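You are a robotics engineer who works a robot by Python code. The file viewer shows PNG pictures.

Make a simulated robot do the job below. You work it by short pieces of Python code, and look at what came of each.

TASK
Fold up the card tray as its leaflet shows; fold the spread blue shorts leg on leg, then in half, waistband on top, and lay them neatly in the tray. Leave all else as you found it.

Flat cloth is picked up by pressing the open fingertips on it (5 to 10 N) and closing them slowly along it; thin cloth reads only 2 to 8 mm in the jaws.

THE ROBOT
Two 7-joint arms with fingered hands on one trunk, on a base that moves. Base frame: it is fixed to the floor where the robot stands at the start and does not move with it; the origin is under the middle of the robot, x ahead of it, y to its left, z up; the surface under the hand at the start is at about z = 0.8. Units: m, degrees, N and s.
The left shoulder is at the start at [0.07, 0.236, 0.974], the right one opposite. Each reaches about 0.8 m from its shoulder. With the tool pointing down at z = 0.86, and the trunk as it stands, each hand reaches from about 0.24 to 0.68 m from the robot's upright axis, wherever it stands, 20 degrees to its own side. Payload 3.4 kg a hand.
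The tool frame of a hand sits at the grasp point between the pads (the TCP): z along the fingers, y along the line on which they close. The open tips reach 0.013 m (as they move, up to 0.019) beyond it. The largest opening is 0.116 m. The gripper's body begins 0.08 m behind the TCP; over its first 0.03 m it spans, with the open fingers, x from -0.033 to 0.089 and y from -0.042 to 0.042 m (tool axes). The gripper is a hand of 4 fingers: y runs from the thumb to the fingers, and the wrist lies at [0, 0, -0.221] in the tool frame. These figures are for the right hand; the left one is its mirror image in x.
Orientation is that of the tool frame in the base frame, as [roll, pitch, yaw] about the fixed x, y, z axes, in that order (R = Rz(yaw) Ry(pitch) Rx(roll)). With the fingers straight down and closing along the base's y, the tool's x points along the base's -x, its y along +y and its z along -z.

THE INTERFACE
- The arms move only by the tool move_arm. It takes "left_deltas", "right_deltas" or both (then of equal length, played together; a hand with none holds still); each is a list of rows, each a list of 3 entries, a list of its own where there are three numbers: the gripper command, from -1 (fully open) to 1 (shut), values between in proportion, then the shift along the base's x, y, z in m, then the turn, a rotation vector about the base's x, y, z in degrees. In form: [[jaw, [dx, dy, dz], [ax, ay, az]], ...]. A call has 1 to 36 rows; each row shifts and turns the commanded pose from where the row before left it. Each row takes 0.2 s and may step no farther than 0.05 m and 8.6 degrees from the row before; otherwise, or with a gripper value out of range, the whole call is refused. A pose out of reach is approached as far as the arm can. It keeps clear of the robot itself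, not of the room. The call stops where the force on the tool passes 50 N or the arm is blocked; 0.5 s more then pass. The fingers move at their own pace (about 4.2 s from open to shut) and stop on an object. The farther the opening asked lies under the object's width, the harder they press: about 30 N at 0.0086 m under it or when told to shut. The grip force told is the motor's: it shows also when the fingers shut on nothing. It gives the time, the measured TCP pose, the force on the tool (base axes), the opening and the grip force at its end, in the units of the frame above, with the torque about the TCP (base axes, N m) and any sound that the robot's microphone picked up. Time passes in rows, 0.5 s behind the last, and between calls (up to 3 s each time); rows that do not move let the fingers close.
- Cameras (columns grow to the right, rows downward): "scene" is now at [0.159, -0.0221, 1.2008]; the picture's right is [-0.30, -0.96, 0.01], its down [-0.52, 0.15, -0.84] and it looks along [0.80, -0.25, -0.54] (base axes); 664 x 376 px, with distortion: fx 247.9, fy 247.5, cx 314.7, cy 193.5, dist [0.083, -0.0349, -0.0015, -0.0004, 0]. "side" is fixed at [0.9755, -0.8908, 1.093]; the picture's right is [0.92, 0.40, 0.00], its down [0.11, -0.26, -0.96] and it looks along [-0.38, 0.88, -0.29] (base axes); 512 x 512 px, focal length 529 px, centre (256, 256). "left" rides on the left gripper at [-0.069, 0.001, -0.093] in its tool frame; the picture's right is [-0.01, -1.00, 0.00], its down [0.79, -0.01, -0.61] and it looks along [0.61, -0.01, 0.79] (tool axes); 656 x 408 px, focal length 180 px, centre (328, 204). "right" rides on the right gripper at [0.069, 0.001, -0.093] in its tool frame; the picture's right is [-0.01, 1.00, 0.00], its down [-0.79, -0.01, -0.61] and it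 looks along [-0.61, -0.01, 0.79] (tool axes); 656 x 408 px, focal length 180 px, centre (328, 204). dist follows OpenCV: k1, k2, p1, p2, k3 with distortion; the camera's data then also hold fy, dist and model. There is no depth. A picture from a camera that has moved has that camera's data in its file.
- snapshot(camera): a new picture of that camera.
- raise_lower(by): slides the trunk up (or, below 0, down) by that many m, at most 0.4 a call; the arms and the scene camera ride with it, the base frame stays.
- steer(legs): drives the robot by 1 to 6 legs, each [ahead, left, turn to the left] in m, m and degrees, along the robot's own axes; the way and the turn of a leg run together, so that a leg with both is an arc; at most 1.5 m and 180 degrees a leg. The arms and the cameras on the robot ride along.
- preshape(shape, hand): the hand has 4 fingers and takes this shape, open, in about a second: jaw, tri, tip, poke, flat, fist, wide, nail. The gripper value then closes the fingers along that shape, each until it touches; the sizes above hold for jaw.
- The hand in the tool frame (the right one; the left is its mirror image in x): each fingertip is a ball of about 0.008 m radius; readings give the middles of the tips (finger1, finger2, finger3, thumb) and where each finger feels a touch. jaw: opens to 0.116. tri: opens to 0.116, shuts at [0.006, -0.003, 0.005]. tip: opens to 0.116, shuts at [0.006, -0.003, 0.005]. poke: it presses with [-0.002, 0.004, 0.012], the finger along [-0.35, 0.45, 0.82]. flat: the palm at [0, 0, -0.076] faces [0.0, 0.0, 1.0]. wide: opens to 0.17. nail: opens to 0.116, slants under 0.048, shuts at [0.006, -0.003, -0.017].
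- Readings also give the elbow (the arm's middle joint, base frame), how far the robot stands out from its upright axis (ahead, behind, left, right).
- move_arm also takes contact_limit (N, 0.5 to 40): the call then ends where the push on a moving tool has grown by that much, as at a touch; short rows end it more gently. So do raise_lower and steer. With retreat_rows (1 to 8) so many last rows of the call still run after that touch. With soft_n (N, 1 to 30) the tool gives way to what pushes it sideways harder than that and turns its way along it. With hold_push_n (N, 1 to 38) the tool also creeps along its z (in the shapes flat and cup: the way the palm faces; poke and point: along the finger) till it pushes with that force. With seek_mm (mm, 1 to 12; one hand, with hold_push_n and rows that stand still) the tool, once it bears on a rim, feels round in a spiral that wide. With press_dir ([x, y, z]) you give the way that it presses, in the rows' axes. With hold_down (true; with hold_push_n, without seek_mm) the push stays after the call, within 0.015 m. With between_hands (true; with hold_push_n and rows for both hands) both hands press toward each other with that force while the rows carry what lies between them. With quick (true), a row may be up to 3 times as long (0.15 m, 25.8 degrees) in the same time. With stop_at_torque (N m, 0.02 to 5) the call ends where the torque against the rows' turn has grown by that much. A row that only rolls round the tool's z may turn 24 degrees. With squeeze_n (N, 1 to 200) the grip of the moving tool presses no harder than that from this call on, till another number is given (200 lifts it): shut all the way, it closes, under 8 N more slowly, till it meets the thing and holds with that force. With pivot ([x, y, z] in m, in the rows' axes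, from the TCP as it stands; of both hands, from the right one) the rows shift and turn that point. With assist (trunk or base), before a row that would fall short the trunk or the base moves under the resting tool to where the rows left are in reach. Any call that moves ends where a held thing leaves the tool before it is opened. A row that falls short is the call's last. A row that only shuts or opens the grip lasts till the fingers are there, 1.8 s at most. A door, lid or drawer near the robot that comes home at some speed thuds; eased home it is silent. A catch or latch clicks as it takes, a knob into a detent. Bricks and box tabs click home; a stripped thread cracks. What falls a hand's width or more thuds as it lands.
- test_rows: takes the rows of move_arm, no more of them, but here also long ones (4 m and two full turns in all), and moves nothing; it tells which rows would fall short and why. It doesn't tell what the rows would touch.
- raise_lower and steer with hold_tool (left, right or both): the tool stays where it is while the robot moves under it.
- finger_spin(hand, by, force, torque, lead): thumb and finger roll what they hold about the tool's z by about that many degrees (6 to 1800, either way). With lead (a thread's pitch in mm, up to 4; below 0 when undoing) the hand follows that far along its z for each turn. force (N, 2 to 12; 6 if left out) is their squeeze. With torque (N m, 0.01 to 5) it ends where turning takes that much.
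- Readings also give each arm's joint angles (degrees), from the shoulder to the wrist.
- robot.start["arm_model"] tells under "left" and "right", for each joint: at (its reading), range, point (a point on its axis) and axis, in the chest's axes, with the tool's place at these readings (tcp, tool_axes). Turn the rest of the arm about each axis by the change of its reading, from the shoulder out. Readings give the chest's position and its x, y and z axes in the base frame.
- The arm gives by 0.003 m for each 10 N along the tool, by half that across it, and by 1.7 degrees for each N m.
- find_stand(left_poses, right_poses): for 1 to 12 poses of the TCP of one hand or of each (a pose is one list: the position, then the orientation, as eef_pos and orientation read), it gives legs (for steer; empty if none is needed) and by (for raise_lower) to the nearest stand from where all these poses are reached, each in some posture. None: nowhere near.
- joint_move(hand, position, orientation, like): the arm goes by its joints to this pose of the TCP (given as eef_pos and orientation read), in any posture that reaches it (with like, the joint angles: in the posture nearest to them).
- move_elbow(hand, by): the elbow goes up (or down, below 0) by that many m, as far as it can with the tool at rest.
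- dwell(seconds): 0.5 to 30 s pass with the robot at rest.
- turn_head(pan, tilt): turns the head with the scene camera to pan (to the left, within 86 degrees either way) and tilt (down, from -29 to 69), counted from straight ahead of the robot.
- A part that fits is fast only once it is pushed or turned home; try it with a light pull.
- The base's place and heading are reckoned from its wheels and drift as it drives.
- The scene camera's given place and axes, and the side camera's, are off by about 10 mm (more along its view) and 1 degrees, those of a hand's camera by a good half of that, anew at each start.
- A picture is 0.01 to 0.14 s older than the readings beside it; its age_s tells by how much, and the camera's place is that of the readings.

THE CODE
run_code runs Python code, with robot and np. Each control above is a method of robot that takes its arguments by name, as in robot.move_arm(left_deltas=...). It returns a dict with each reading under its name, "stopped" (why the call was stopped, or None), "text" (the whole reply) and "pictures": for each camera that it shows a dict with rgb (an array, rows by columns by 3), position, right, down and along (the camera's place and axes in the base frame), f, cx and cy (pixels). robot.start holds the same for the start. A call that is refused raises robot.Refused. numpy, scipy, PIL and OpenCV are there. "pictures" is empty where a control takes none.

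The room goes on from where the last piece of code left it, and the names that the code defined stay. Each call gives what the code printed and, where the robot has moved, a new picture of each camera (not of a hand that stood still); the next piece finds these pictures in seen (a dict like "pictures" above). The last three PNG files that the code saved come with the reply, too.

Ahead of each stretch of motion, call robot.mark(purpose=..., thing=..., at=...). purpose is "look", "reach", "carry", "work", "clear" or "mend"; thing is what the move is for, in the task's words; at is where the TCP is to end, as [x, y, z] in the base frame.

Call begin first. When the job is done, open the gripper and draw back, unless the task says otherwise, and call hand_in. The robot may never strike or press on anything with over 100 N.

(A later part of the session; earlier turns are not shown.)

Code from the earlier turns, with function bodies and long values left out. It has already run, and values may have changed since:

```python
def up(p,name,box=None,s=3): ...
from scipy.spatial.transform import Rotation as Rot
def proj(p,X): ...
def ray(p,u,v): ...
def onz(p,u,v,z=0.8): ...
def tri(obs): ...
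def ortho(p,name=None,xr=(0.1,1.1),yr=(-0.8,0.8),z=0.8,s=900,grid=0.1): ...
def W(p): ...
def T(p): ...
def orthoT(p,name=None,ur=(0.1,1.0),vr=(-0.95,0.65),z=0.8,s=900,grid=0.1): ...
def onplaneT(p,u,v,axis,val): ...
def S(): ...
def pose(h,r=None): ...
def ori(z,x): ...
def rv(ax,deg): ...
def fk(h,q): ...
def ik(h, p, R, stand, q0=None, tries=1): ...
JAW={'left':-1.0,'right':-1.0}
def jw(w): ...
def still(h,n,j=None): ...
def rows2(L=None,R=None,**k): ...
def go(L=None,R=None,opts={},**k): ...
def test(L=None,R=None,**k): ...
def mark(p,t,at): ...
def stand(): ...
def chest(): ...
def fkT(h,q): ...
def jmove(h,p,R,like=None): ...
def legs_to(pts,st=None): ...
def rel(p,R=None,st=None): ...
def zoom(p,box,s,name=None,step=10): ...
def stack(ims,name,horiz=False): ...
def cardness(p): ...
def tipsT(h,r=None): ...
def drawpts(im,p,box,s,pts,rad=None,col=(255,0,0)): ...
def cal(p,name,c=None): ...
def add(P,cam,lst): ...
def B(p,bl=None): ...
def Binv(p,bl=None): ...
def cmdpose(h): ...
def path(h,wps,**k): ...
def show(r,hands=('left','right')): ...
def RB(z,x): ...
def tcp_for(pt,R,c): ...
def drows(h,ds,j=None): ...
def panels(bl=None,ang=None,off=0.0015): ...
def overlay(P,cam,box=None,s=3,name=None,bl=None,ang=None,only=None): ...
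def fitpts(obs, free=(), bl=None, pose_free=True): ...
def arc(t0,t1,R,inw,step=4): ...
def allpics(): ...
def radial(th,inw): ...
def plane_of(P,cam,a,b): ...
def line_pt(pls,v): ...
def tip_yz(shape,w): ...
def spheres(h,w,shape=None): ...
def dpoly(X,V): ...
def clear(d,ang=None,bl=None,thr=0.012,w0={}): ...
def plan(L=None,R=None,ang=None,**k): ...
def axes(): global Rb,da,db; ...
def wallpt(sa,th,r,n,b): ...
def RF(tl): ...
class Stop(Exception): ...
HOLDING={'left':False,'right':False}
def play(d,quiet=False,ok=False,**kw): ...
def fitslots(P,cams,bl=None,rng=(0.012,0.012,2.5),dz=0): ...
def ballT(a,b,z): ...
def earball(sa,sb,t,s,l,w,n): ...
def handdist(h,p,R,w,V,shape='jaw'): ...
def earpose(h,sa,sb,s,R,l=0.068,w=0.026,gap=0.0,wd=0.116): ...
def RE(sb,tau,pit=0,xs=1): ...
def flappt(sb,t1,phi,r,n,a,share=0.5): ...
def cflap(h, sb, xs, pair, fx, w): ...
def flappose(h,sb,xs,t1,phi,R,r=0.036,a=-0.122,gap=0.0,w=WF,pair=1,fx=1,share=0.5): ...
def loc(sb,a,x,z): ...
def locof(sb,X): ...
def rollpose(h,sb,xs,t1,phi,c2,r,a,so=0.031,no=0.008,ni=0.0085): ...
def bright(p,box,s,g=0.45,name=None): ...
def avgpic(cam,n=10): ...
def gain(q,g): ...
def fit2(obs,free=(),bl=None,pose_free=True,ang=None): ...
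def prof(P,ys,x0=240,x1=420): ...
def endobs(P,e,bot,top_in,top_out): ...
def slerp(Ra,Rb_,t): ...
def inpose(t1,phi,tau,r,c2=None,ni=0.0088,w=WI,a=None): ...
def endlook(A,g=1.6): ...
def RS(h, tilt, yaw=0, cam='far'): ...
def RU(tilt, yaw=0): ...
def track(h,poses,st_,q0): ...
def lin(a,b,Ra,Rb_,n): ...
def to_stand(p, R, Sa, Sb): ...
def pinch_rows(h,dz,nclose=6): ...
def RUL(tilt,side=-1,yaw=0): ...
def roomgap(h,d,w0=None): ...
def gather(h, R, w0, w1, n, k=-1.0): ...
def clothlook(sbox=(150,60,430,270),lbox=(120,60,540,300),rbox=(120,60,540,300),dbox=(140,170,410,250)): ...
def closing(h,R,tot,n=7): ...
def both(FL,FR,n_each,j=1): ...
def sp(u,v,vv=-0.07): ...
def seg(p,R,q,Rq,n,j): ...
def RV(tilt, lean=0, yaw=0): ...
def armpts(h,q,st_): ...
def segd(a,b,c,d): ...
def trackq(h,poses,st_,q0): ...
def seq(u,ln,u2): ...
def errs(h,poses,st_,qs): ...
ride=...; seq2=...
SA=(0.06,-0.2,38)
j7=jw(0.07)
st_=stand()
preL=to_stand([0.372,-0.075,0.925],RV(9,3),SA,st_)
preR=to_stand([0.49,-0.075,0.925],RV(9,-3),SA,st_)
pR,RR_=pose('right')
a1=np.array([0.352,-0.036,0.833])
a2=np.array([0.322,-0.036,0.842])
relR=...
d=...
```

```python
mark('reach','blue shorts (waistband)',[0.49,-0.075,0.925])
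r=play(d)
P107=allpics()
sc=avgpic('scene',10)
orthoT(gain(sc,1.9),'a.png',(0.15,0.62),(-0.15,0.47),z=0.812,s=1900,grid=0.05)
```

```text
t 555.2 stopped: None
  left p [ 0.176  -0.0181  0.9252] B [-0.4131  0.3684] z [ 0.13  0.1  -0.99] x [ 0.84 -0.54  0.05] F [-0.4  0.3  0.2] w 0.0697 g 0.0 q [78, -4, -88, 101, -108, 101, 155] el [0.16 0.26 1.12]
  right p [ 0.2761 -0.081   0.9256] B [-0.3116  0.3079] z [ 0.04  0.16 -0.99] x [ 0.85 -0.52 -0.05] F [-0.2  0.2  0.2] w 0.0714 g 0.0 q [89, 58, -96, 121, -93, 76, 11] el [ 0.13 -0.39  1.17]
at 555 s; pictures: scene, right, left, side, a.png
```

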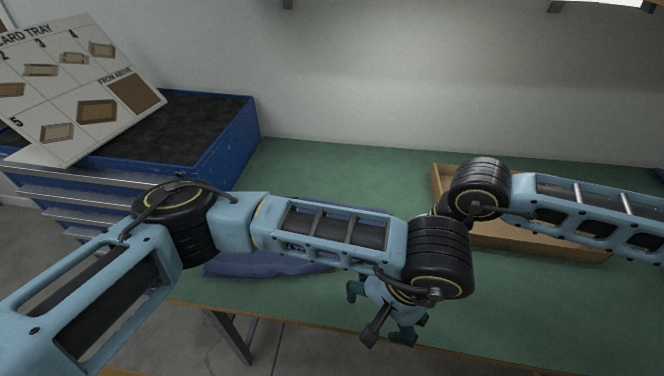

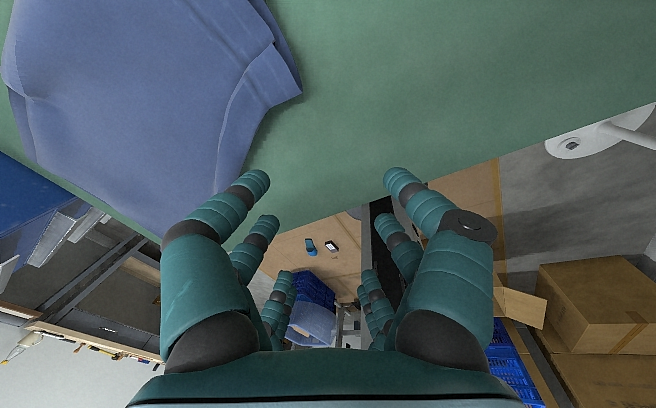

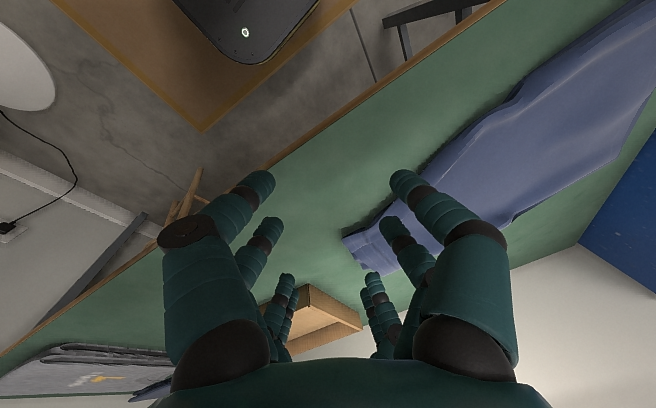

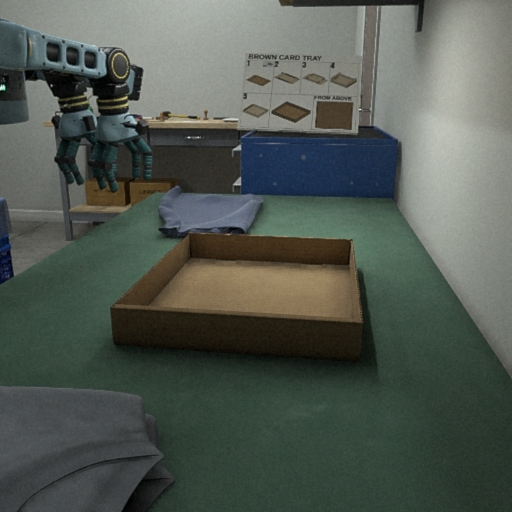

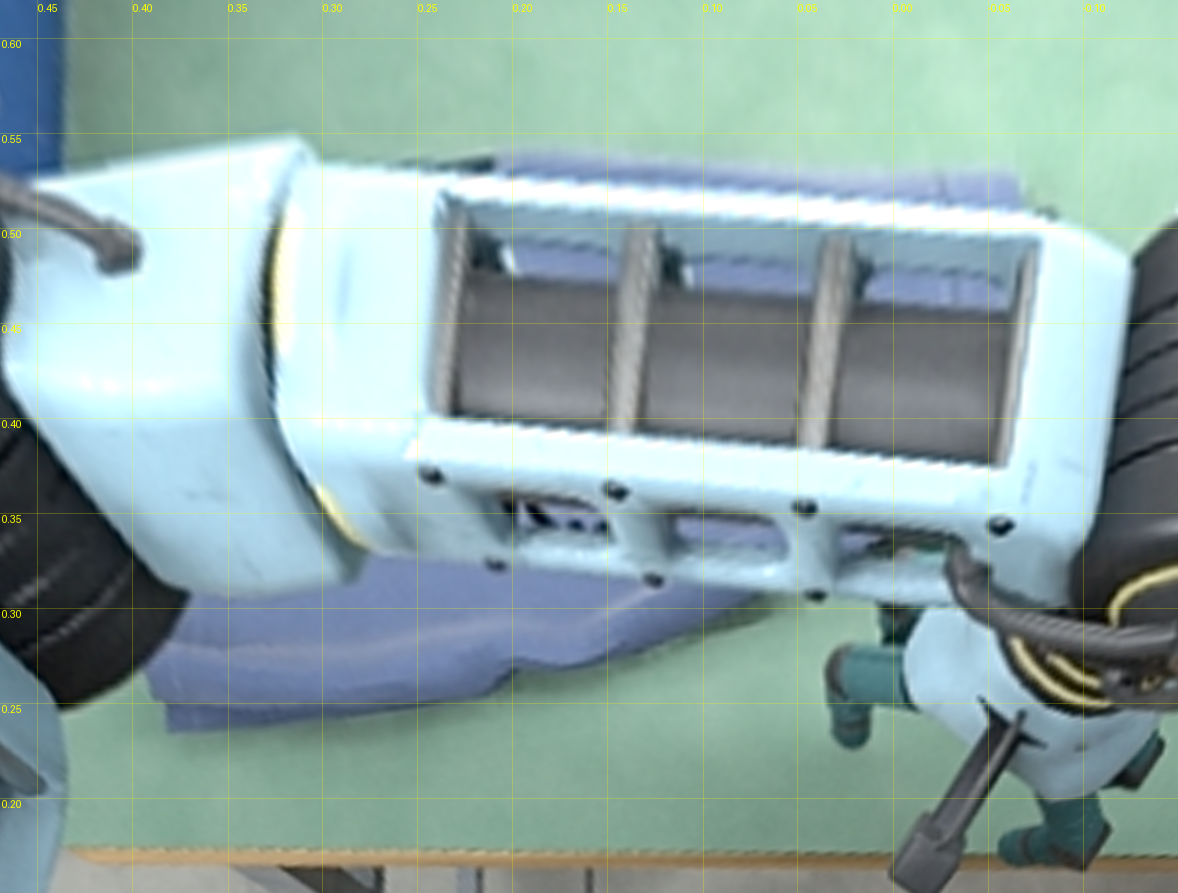

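```python
rt=avgpic('right',8);lf=avgpic('left',8);sd=avgpic('side',10)
stack([orthoT(gain(rt,1.5),None,(0.17,0.60),(-0.13,0.45),z=0.81,s=1150,grid=0.05),orthoT(gain(lf,1.8),None,(0.17,0.60),(-0.13,0.45),z=0.81,s=1150,grid=0.05)],'a.png',True)
zoom(gain(sd,1.4),(145,175,275,245),10,'c.png',step=5)
zoom(gain(lf,2),(330,0,656,290),4,'b.png',step=20)
```

```text
at 555 s; pictures: a.png, c.png, b.png
```

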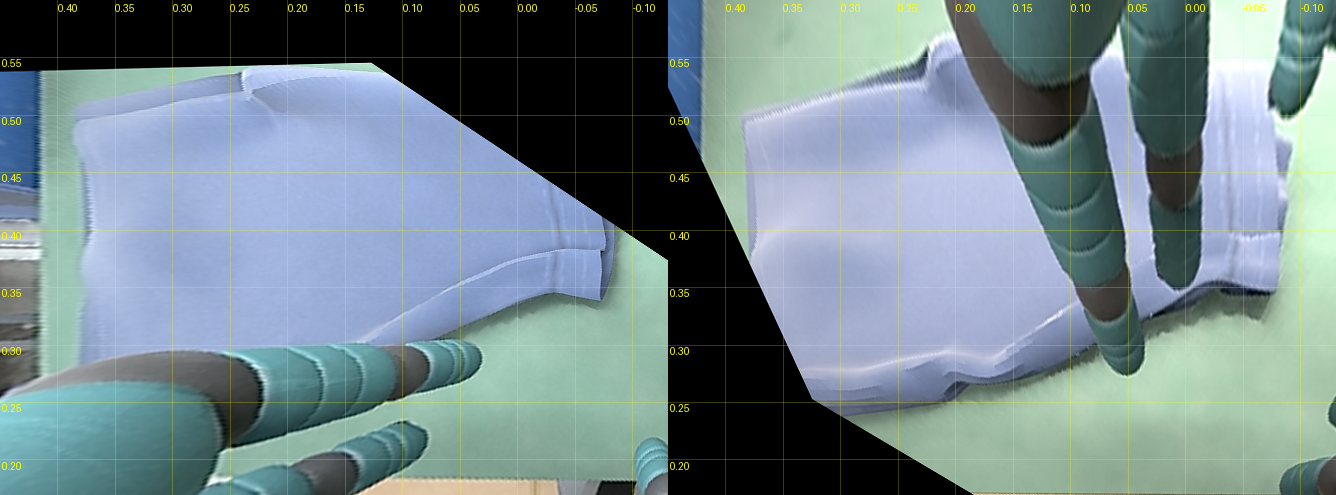

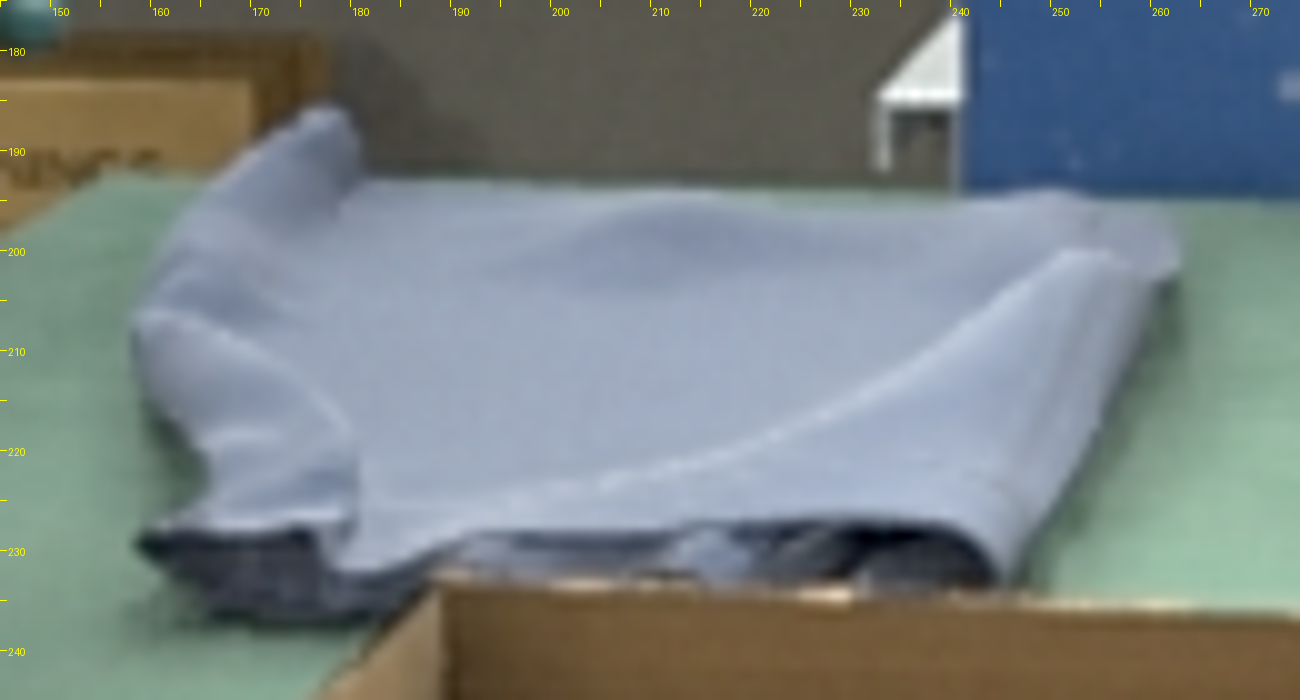

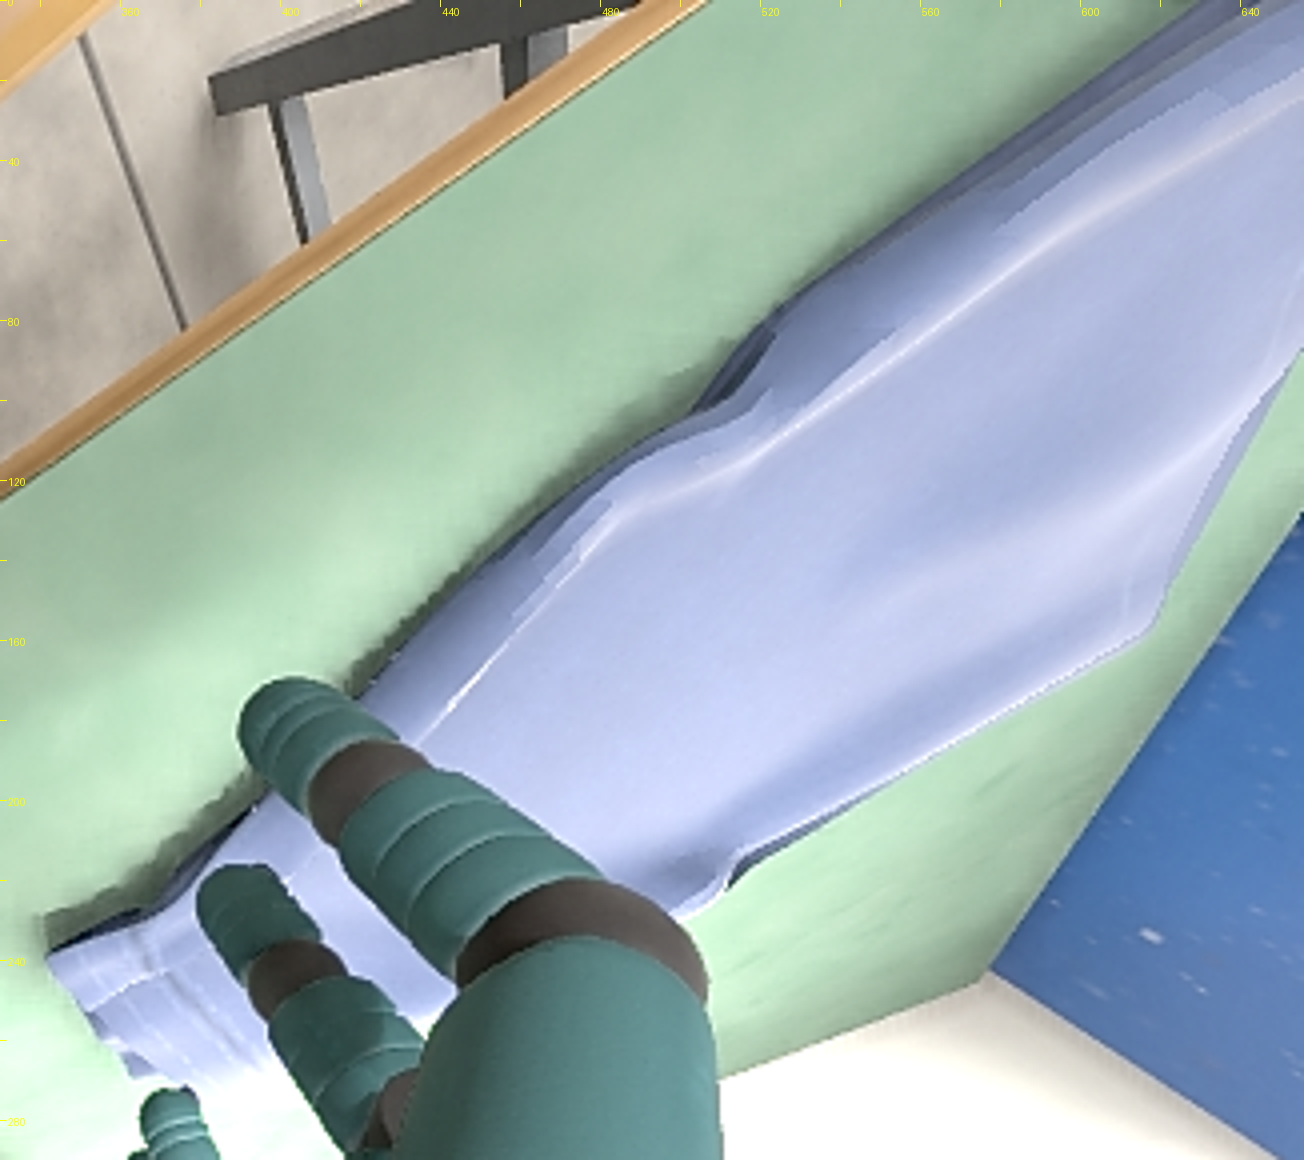

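```python
mark('reach','blue shorts (waistband)',[0.49,-0.075,0.925])
r=robot.steer(legs=legs_to([SA]));show(r);print(stand())
P108=allpics()
rt=avgpic('right',8);lf=avgpic('left',8);sd=avgpic('side',10)
stack([zoom(gain(lf,1.7),(200,40,656,330),2.6,step=20),zoom(gain(rt,1.4),(0,40,456,330),2.6,step=20)],'a.png')
zoom(gain(sd,1.4),(145,150,275,245),9,'c.png',step=5)
```

```text
t 557.3 stopped: None
  left p [ 0.3745 -0.0774  0.9245] B [-0.2133  0.3136] z [ 0.05  0.15 -0.99] x [ 1.   -0.02  0.05] F [-0.6 -0.1  0.6] w 0.0697 g 0.0 q [78, -2, -88, 105, -108, 102, 157] el [0.21 0.16 1.12]
  right p [ 0.4929 -0.0787  0.9247] B [-0.0949  0.315 ] z [-0.05  0.15 -0.99] x [ 1.   -0.   -0.05] F [ 0.2  0.2 -0.6] w 0.0714 g 0.1 q [90, 58, -95, 123, -93, 76, 14] el [ 0.53 -0.41  1.17]
(np.float64(0.06182326294871749), np.float64(-0.19625059021152966), np.float64(37.7), 1.1777)
at 557 s; pictures: scene, right, left, side, a.png, c.png
```

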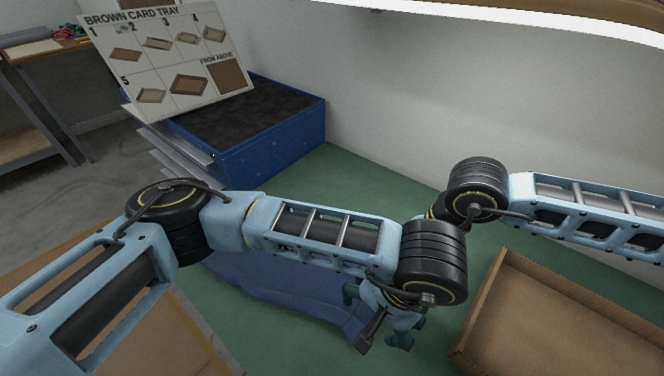

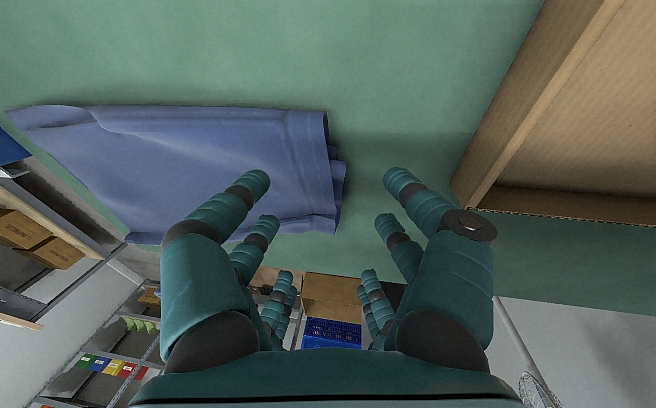

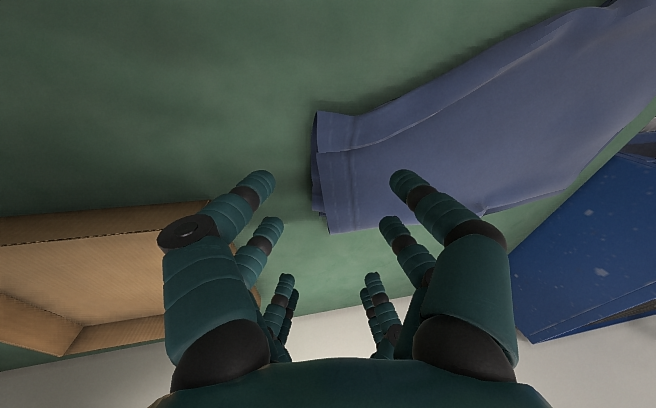

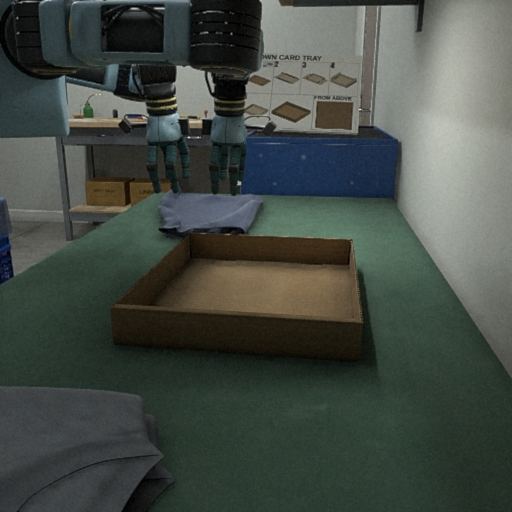

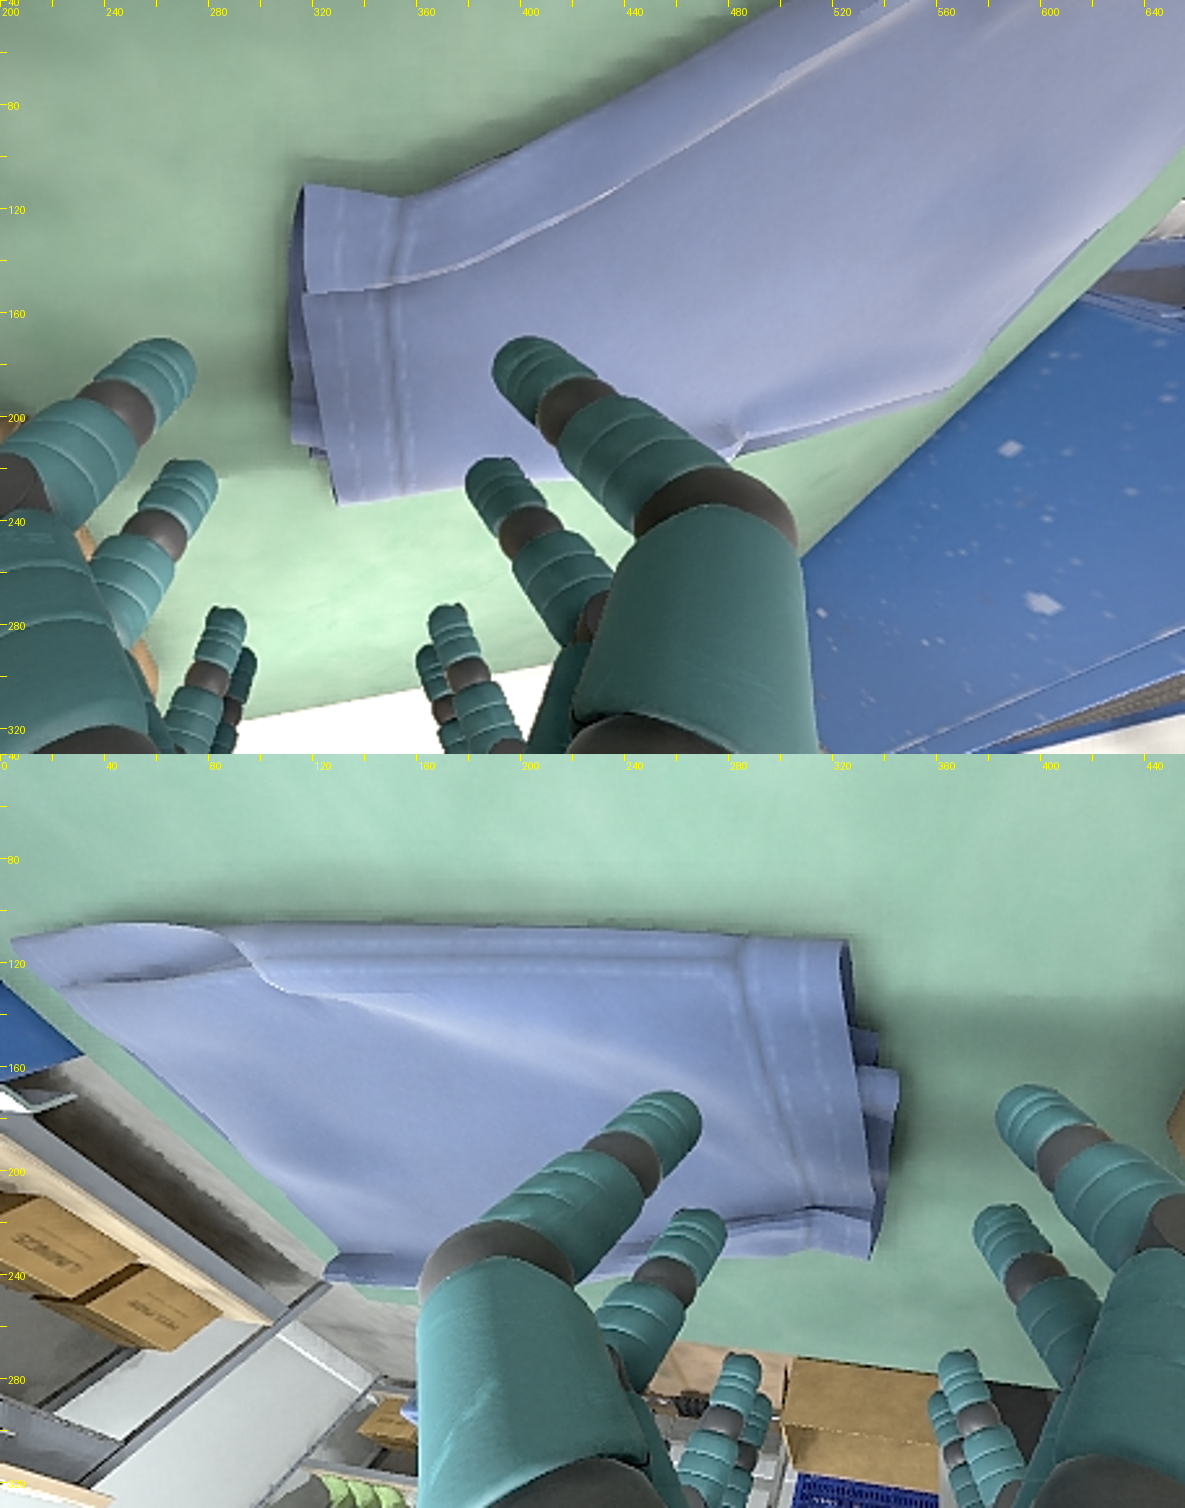

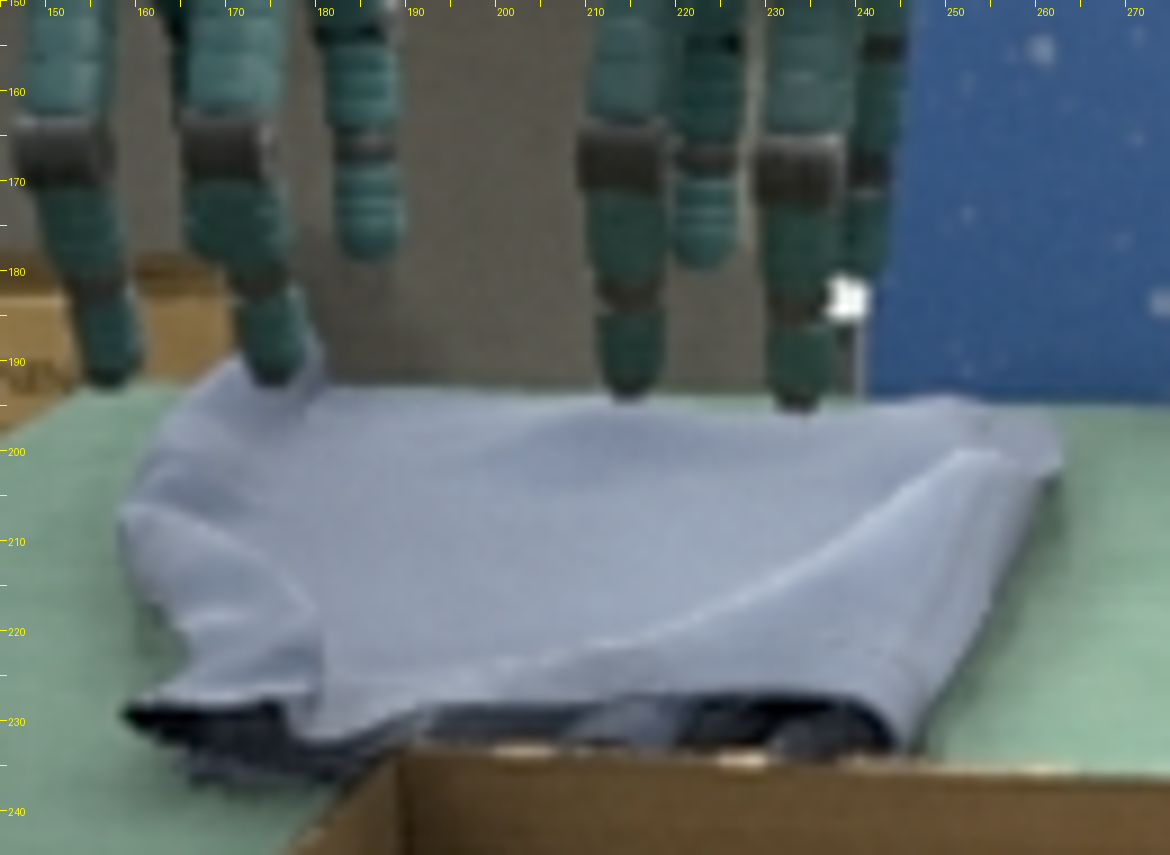

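```python
for nm,a,b in [('near corner',(316.5,111),(334.5,234)),('pleat',(316.5,152.5),(335,219)),('fold top',(330,233.5),(322.5,112)),('inner nose',(312.5,210),(346,162)),('inner nose2',(318.5,214),(338,147))]:
    X,e=tri([(lf,*a),(rt,*b)]);print(nm,np.round(T(X),4),e)
stack([orthoT(gain(lf,1.8),None,(0.30,0.57),(-0.13,0.08),z=0.815,s=3000,grid=0.02),orthoT(gain(rt,1.5),None,(0.30,0.57),(-0.13,0.08),z=0.815,s=3000,grid=0.02)],'a.png',True)
```

```text
near corner [ 0.341  -0.0728  0.8165] [array([-0.2,  0. ]), array([-0.1, -0. ])]
pleat [ 0.3813 -0.0747  0.8216] [array([ 0.5, -0. ]), array([0.4, 0. ])]
fold top [ 0.5256 -0.0593  0.8153] [array([0., 0.]), array([ 0., -0.])]
inner nose [ 0.4711 -0.0851  0.8139] [array([-0.3,  0. ]), array([-0.4, -0. ])]
inner nose2 [ 0.4865 -0.0754  0.8073] [array([ 0.2, -0. ]), array([0.3, 0. ])]
at 557 s; pictures: a.png
```

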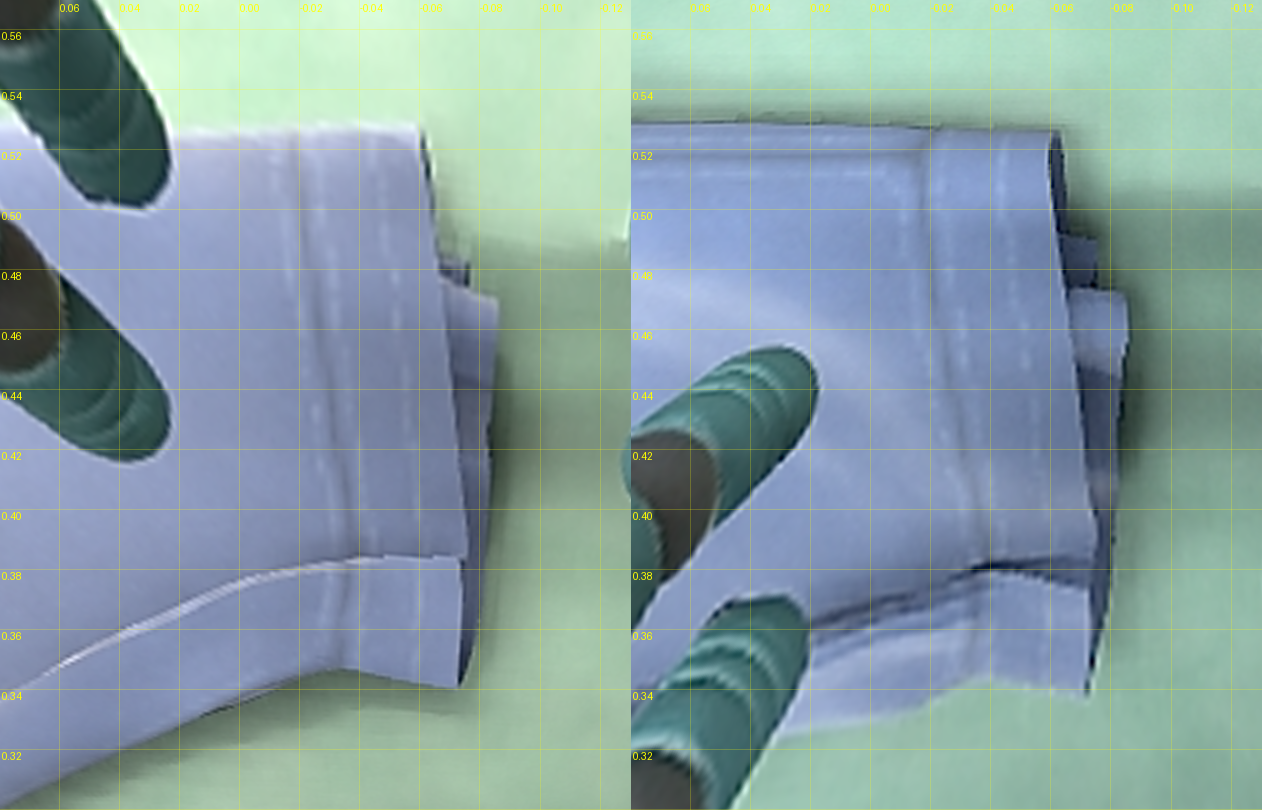

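```python
j8=jw(0.08)
GLp=np.array([0.375,-0.0545,0.83]);GRp=np.array([0.486,-0.0505,0.83])
RLg=RV(6,3,2);RRg=RV(6.5,-3,4)
d=rows2(L=[(GLp+[0,-0.004,0.03],RLg,j7),(GLp,RLg,j7)],R=[(GRp+[0,-0.004,0.03],RRg,j8),(GRp,RRg,j8)],vmax=0.02,wmax=5)
print(robot.test_rows(**d)['text'].split('\n')[0]);clear(d,thr=0.02)
mark('reach','blue shorts (waistband)',GRp-[0,0,0.012])
r=play(d,quiet=True)
F0={h:(T(S()[h+'_wrist_force']),T(S()[h+'_wrist_torque'])) for h in('left','right')}
r=play({'left_deltas':still('left',7),'right_deltas':still('right',7)},hold_push_n=6,press_dir=[0,0,-1],ok=True)
for h in('left','right'):
    print(h,'dF',np.round(T(r[h+'_wrist_force'])-F0[h][0],2),'dM',np.round(T(r[h+'_wrist_torque'])-F0[h][1],3));print(np.round(tipsT(h),4))
print([l for l in r['text'].split('\n') if 'touch' in l])
rt=avgpic('right',4);lf=avgpic('left',4)
stack([zoom(gain(lf,1.8),(170,40,500,300),3.4,step=20),zoom(gain(rt,1.5),(160,40,490,300),3.4,step=20)],'a.png')
```

```text
every row is in reach
  near ('left', 'table') min 12.1 mm at row 7 of 7, end 12.1
  near ('right', 'table') min 11.1 mm at row 7 of 7, end 11.1
  near ('hands', '') min 17.6 mm at row 7 of 7, end 17.6
t 561.4 stopped: None
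  left p [ 0.372  -0.0537  0.82  ] B [-0.2163  0.3372] z [ 0.05  0.1  -0.99] x [1.   0.03 0.05] F [-0.6 -0.1  0.7] w 0.0697 g 0.0 q [70, 4, -98, 101, -118, 89, 154] el [0.18 0.18 1.08]
  right p [ 0.4841 -0.05    0.8201] B [-0.1043  0.3434] z [-0.06  0.11 -0.99] x [ 1.    0.08 -0.05] F [-0.1 -0.4  2.9] w 0.0813 g 0.1 q [79, 46, -101, 111, -104, 68, 10] el [ 0.53 -0.36  1.13]
   left_mean force : [-0.2, -0.19, 0.52]
   right_mean force : [-0.02, 0.17, 1.15]
   right_touch : [[0.0228, 0.0527, 0.0127], None, None, None]
left dF [-0.04  0.22  0.2 ] dM [-0.025 -0.013 -0.02 ]
[[ 0.355  -0.0958  0.8094]
 [ 0.3929 -0.0955  0.8118]
 [ 0.3895 -0.0093  0.8198]
 [ 0.3517 -0.0114  0.8184]]
right dF [-0.09 -0.29  2.1 ] dM [ 0.005 -0.054 -0.02 ]
[[ 0.5068 -0.0959  0.8087]
 [ 0.4681 -0.0982  0.8112]
 [ 0.4614 -0.0033  0.8211]
 [ 0.4993 -0.0001  0.8185]]
['right_touch: [[0.0228, 0.0527, 0.0127], -, -, -]']
at 561 s; pictures: scene, right, left, side, a.png
```

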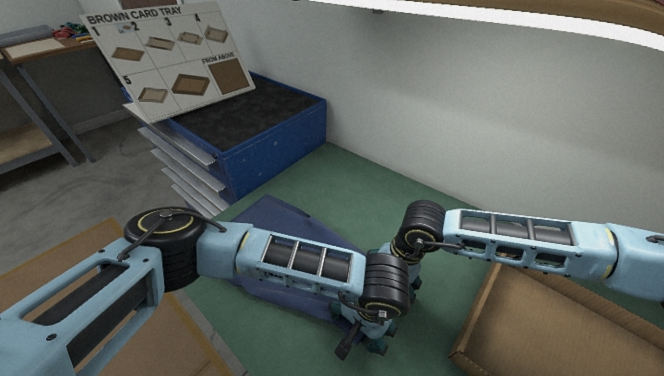

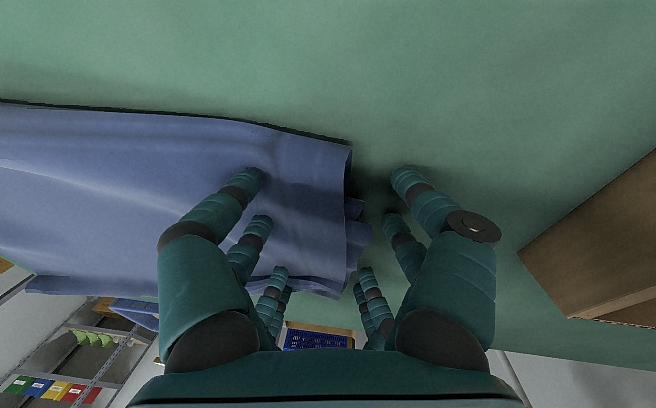

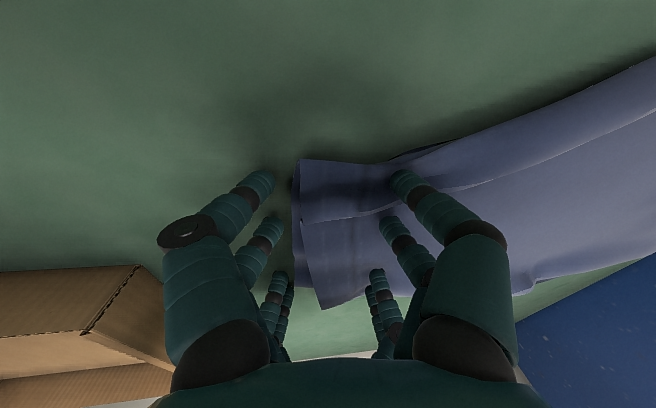

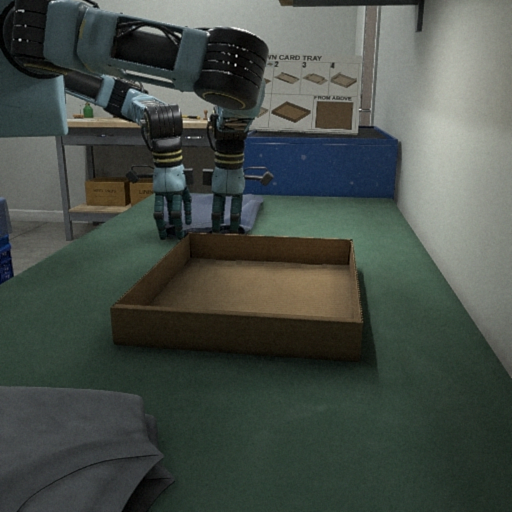

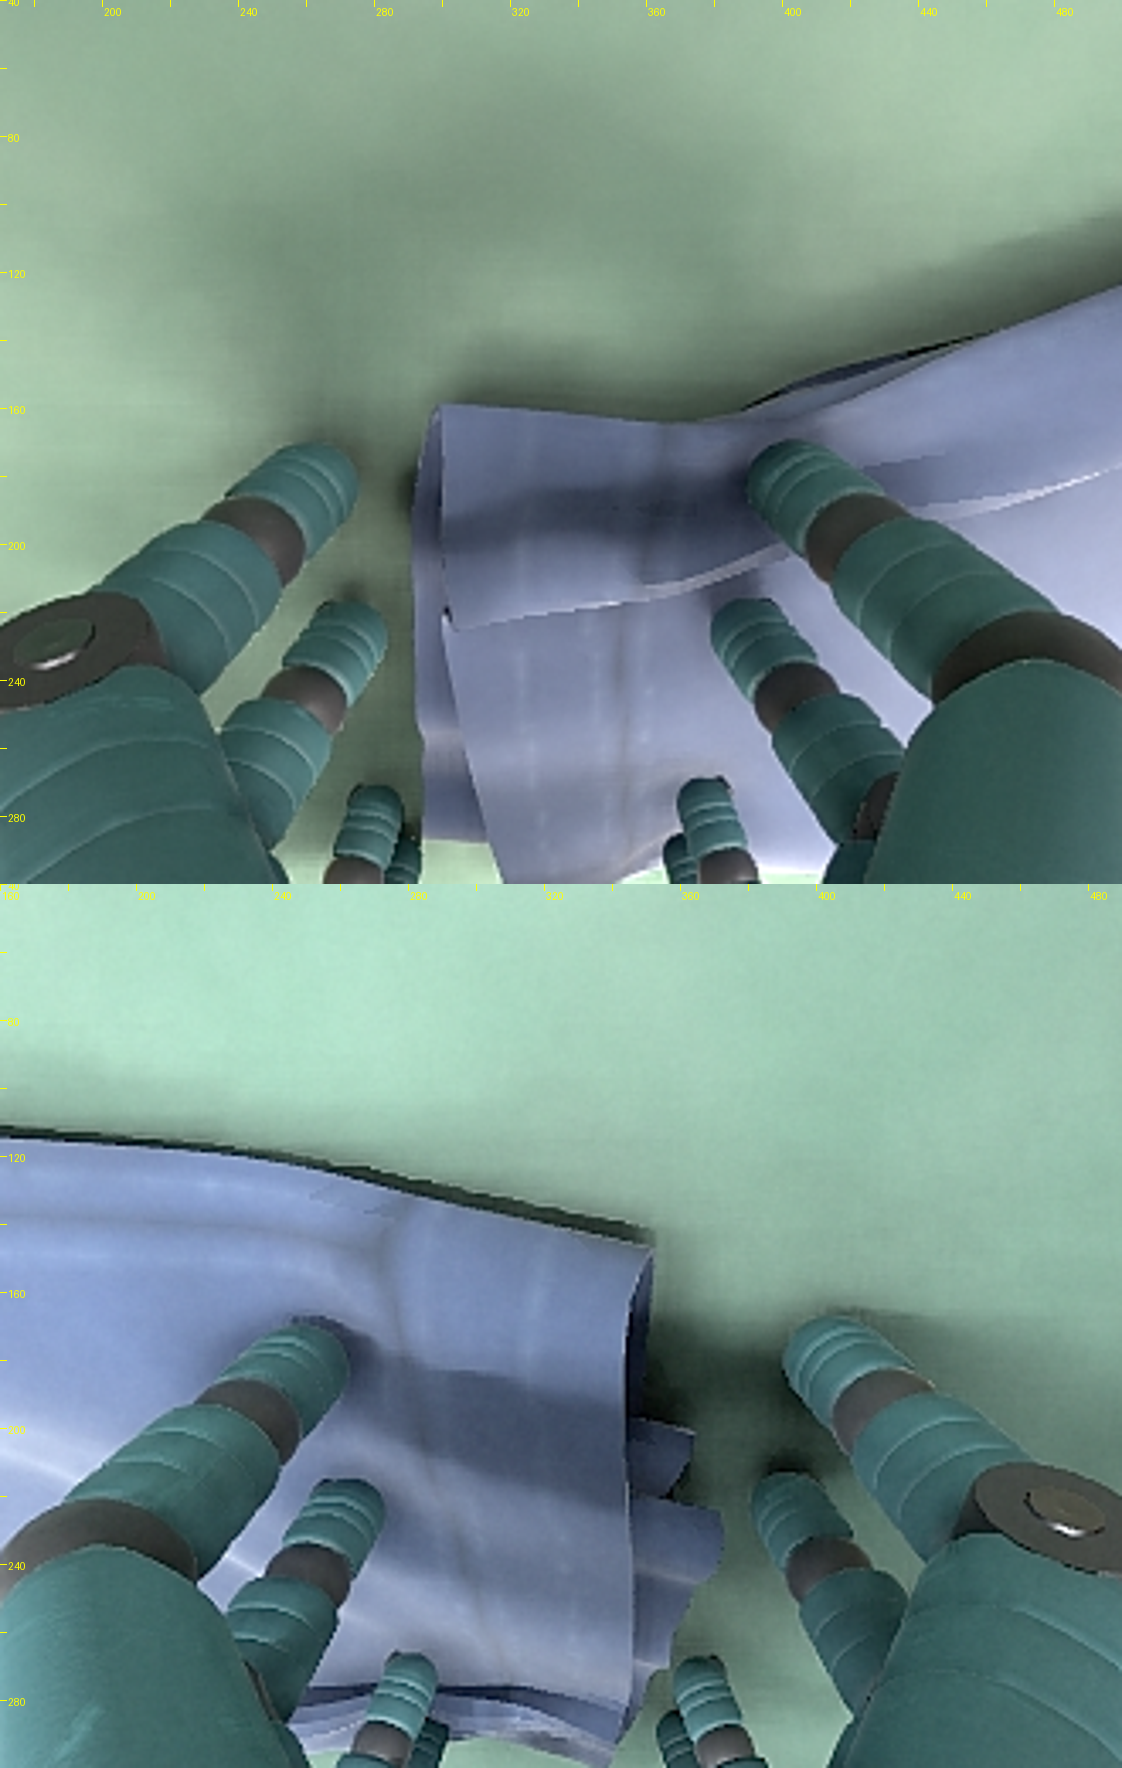

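```python
RLg=RV(3.3,1.7,2);RRg=RV(3.3,-1.7,4)
pL,RL_=pose('left');pR,RR_=pose('right')
d={'left_deltas':seg(pL,RL_,pL+[0.002,0,-0.002],RLg,2,j7)+still('left',6,j7),'right_deltas':seg(pR,RR_,pR+[0.001,0,-0.002],RRg,2,j8)+still('right',6,j8)}
print(robot.test_rows(**d)['text'].split('\n')[0]);clear(d,thr=0.02)
mark('work','blue shorts (pinch the waistband)',pR+[0,0.028,-0.003])
r=play(d,hold_push_n=6,press_dir=[0,0,-1],ok=True)
for h in('left','right'):
    print(h,'dF',np.round(T(r[h+'_wrist_force'])-F0[h][0],2),'dM',np.round(T(r[h+'_wrist_torque'])-F0[h][1],3));print(np.round(tipsT(h),4))
```

```text
every row is in reach
  near ('left', 'table') min 2.3 mm at row 1 of 8, end 2.5
  near ('right', 'table') min 0.8 mm at row 1 of 8, end 1.4
  near ('hands', '') min 13.2 mm at row 2 of 8, end 13.2
t 563.6 stopped: None
  left p [ 0.3742 -0.0539  0.8164] B [-0.2141  0.3371] z [ 0.03  0.06 -1.  ] x [1.   0.03 0.03] F [-0.4  1.8  5.1] w 0.0694 g 0.1 q [69, 5, -97, 99, -116, 87, 151] el [0.18 0.18 1.07]
  right p [ 0.4849 -0.05    0.8167] B [-0.1036  0.3434] z [-0.03  0.06 -1.  ] x [ 1.    0.06 -0.02] F [ 0.4 -0.   6.9] w 0.0813 g 0.1 q [79, 44, -102, 109, -104, 71, 12] el [ 0.53 -0.35  1.13]
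   left_mean force : [-0.98, 0.95, 5.67]
   left_touch : [[-0.023, 0.0469, 0.0138], None, None, None]
   right_mean force : [0.16, -0.1, 5.16]
   right_touch : [[0.0228, 0.0528, 0.0133], None, None, None]
left dF [0.14 2.15 4.6 ] dM [-0.212  0.128 -0.05 ]
[[ 0.357  -0.0964  0.8081]
 [ 0.3949 -0.096   0.8099]
 [ 0.3916 -0.0095  0.8138]
 [ 0.3538 -0.0116  0.8131]]
right dF [0.44 0.07 6.1 ] dM [-0.005  0.085 -0.03 ]
[[ 0.5072 -0.0967  0.8082]
 [ 0.4685 -0.0984  0.8097]
 [ 0.4627 -0.003   0.8148]
 [ 0.5012 -0.0001  0.814 ]]
at 564 s; pictures: scene, right, left, side
```

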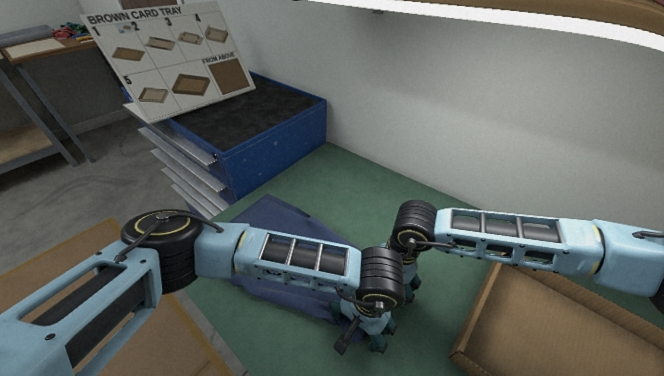

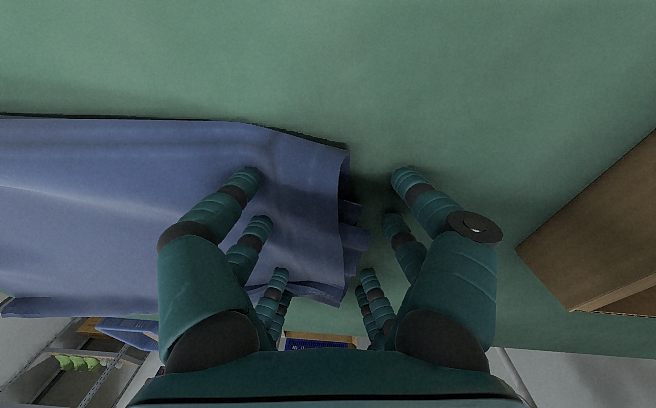

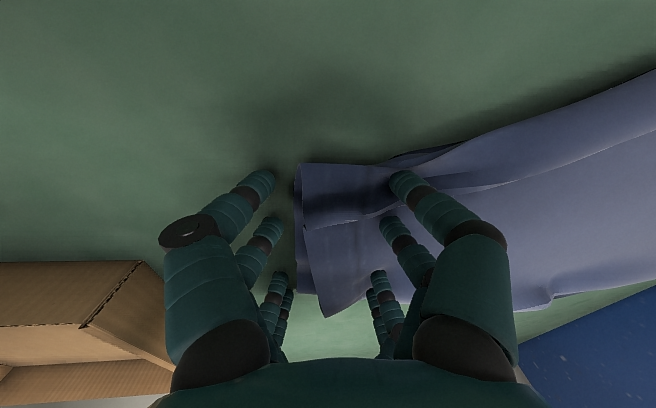

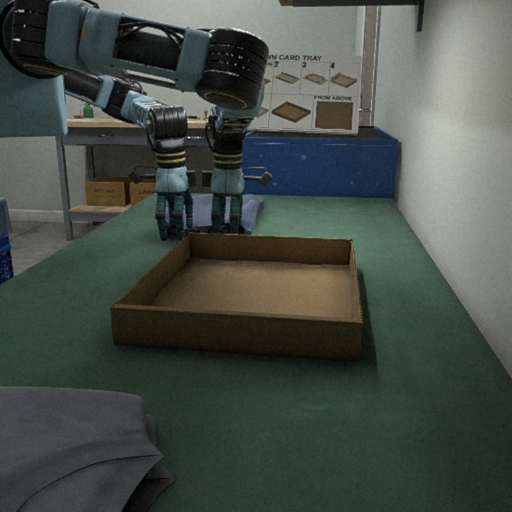

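```python
def scoop(h,w0,wend,s,lean,yaw,pre,n,step=0.0025,t0=None):
    rows=[];p,R=pose(h);e=rv([0,0,1],yaw)@np.array([0,1.,0]);w=w0;j0=JAW[h]
    for i in range(n):
        moving=i>=pre and w>wend+0.001
        if moving: w=max(wend,w-0.0055)
        th=np.degrees(np.arcsin(s/(w+0.016)));Rn=RV(th,lean,yaw)
        dr=np.degrees(Rot.from_matrix(Rn@R.T).as_rotvec());R=Rn
        rows.append([1 if i>=pre else j0,W(e*step*moving).tolist(),W(dr).tolist()])
    return rows
d={'left_deltas':scoop('left',0.0694,0.008,0.0033,1.7,2,3,18),'right_deltas':scoop('right',0.0813,0.01,0.0054,-1.7,4,1,18)}
print(robot.test_rows(**d)['text'].split('\n')[0])
r=play(d,hold_push_n=5,press_dir=[0,0,-1],squeeze_n=16,ok=True)
for h in('left','right'): print(np.round(tipsT(h),4))
rt=avgpic('right',4);lf=avgpic('left',4);sd=avgpic('side',8)
stack([zoom(gain(lf,1.9),(200,80,480,290),4,step=20),zoom(gain(rt,1.6),(180,80,460,290),4,step=20)],'a.png')
zoom(gain(sd,1.5),(145,175,275,245),9,'c.png',step=5)
```

```text
every row is in reach
t 567.9 stopped: None
  left p [ 0.3742 -0.029   0.8201] B [-0.2147  0.362 ] z [ 0.02  0.13 -0.99] x [1.   0.03 0.03] F [ 0.1 -3.1  6.1] w 0.0071 g 16.3 q [70, 6, -97, 100, -116, 89, 150] el [0.18 0.19 1.08]
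  right p [ 0.4824 -0.0208  0.8243] B [-0.1067  0.3725] z [-0.04  0.19 -0.98] x [ 1.    0.07 -0.02] F [-0.6 -1.7  7.9] w 0.0058 g 16.2 q [78, 44, -100, 109, -107, 65, 12] el [ 0.53 -0.35  1.12]
   left_mean force : [0.16, -2.06, 7.05]
   left_touch : [[-0.0235, 0.0468, 0.0136], None, None, None]
   right_mean force : [0.32, -2.39, 8.93]
   right_touch : [[0.0227, 0.0494, 0.0143], None, None, None]
[[ 0.3568 -0.0708  0.8089]
 [ 0.394  -0.0394  0.8134]
 [ 0.3931 -0.0198  0.8162]
 [ 0.3565 -0.0371  0.8197]]
[[ 0.5042 -0.0614  0.8084]
 [ 0.4635 -0.03    0.8176]
 [ 0.4622 -0.0112  0.8212]
 [ 0.5014 -0.0291  0.8246]]
at 568 s; pictures: scene, right, left, side, a.png, c.png
```

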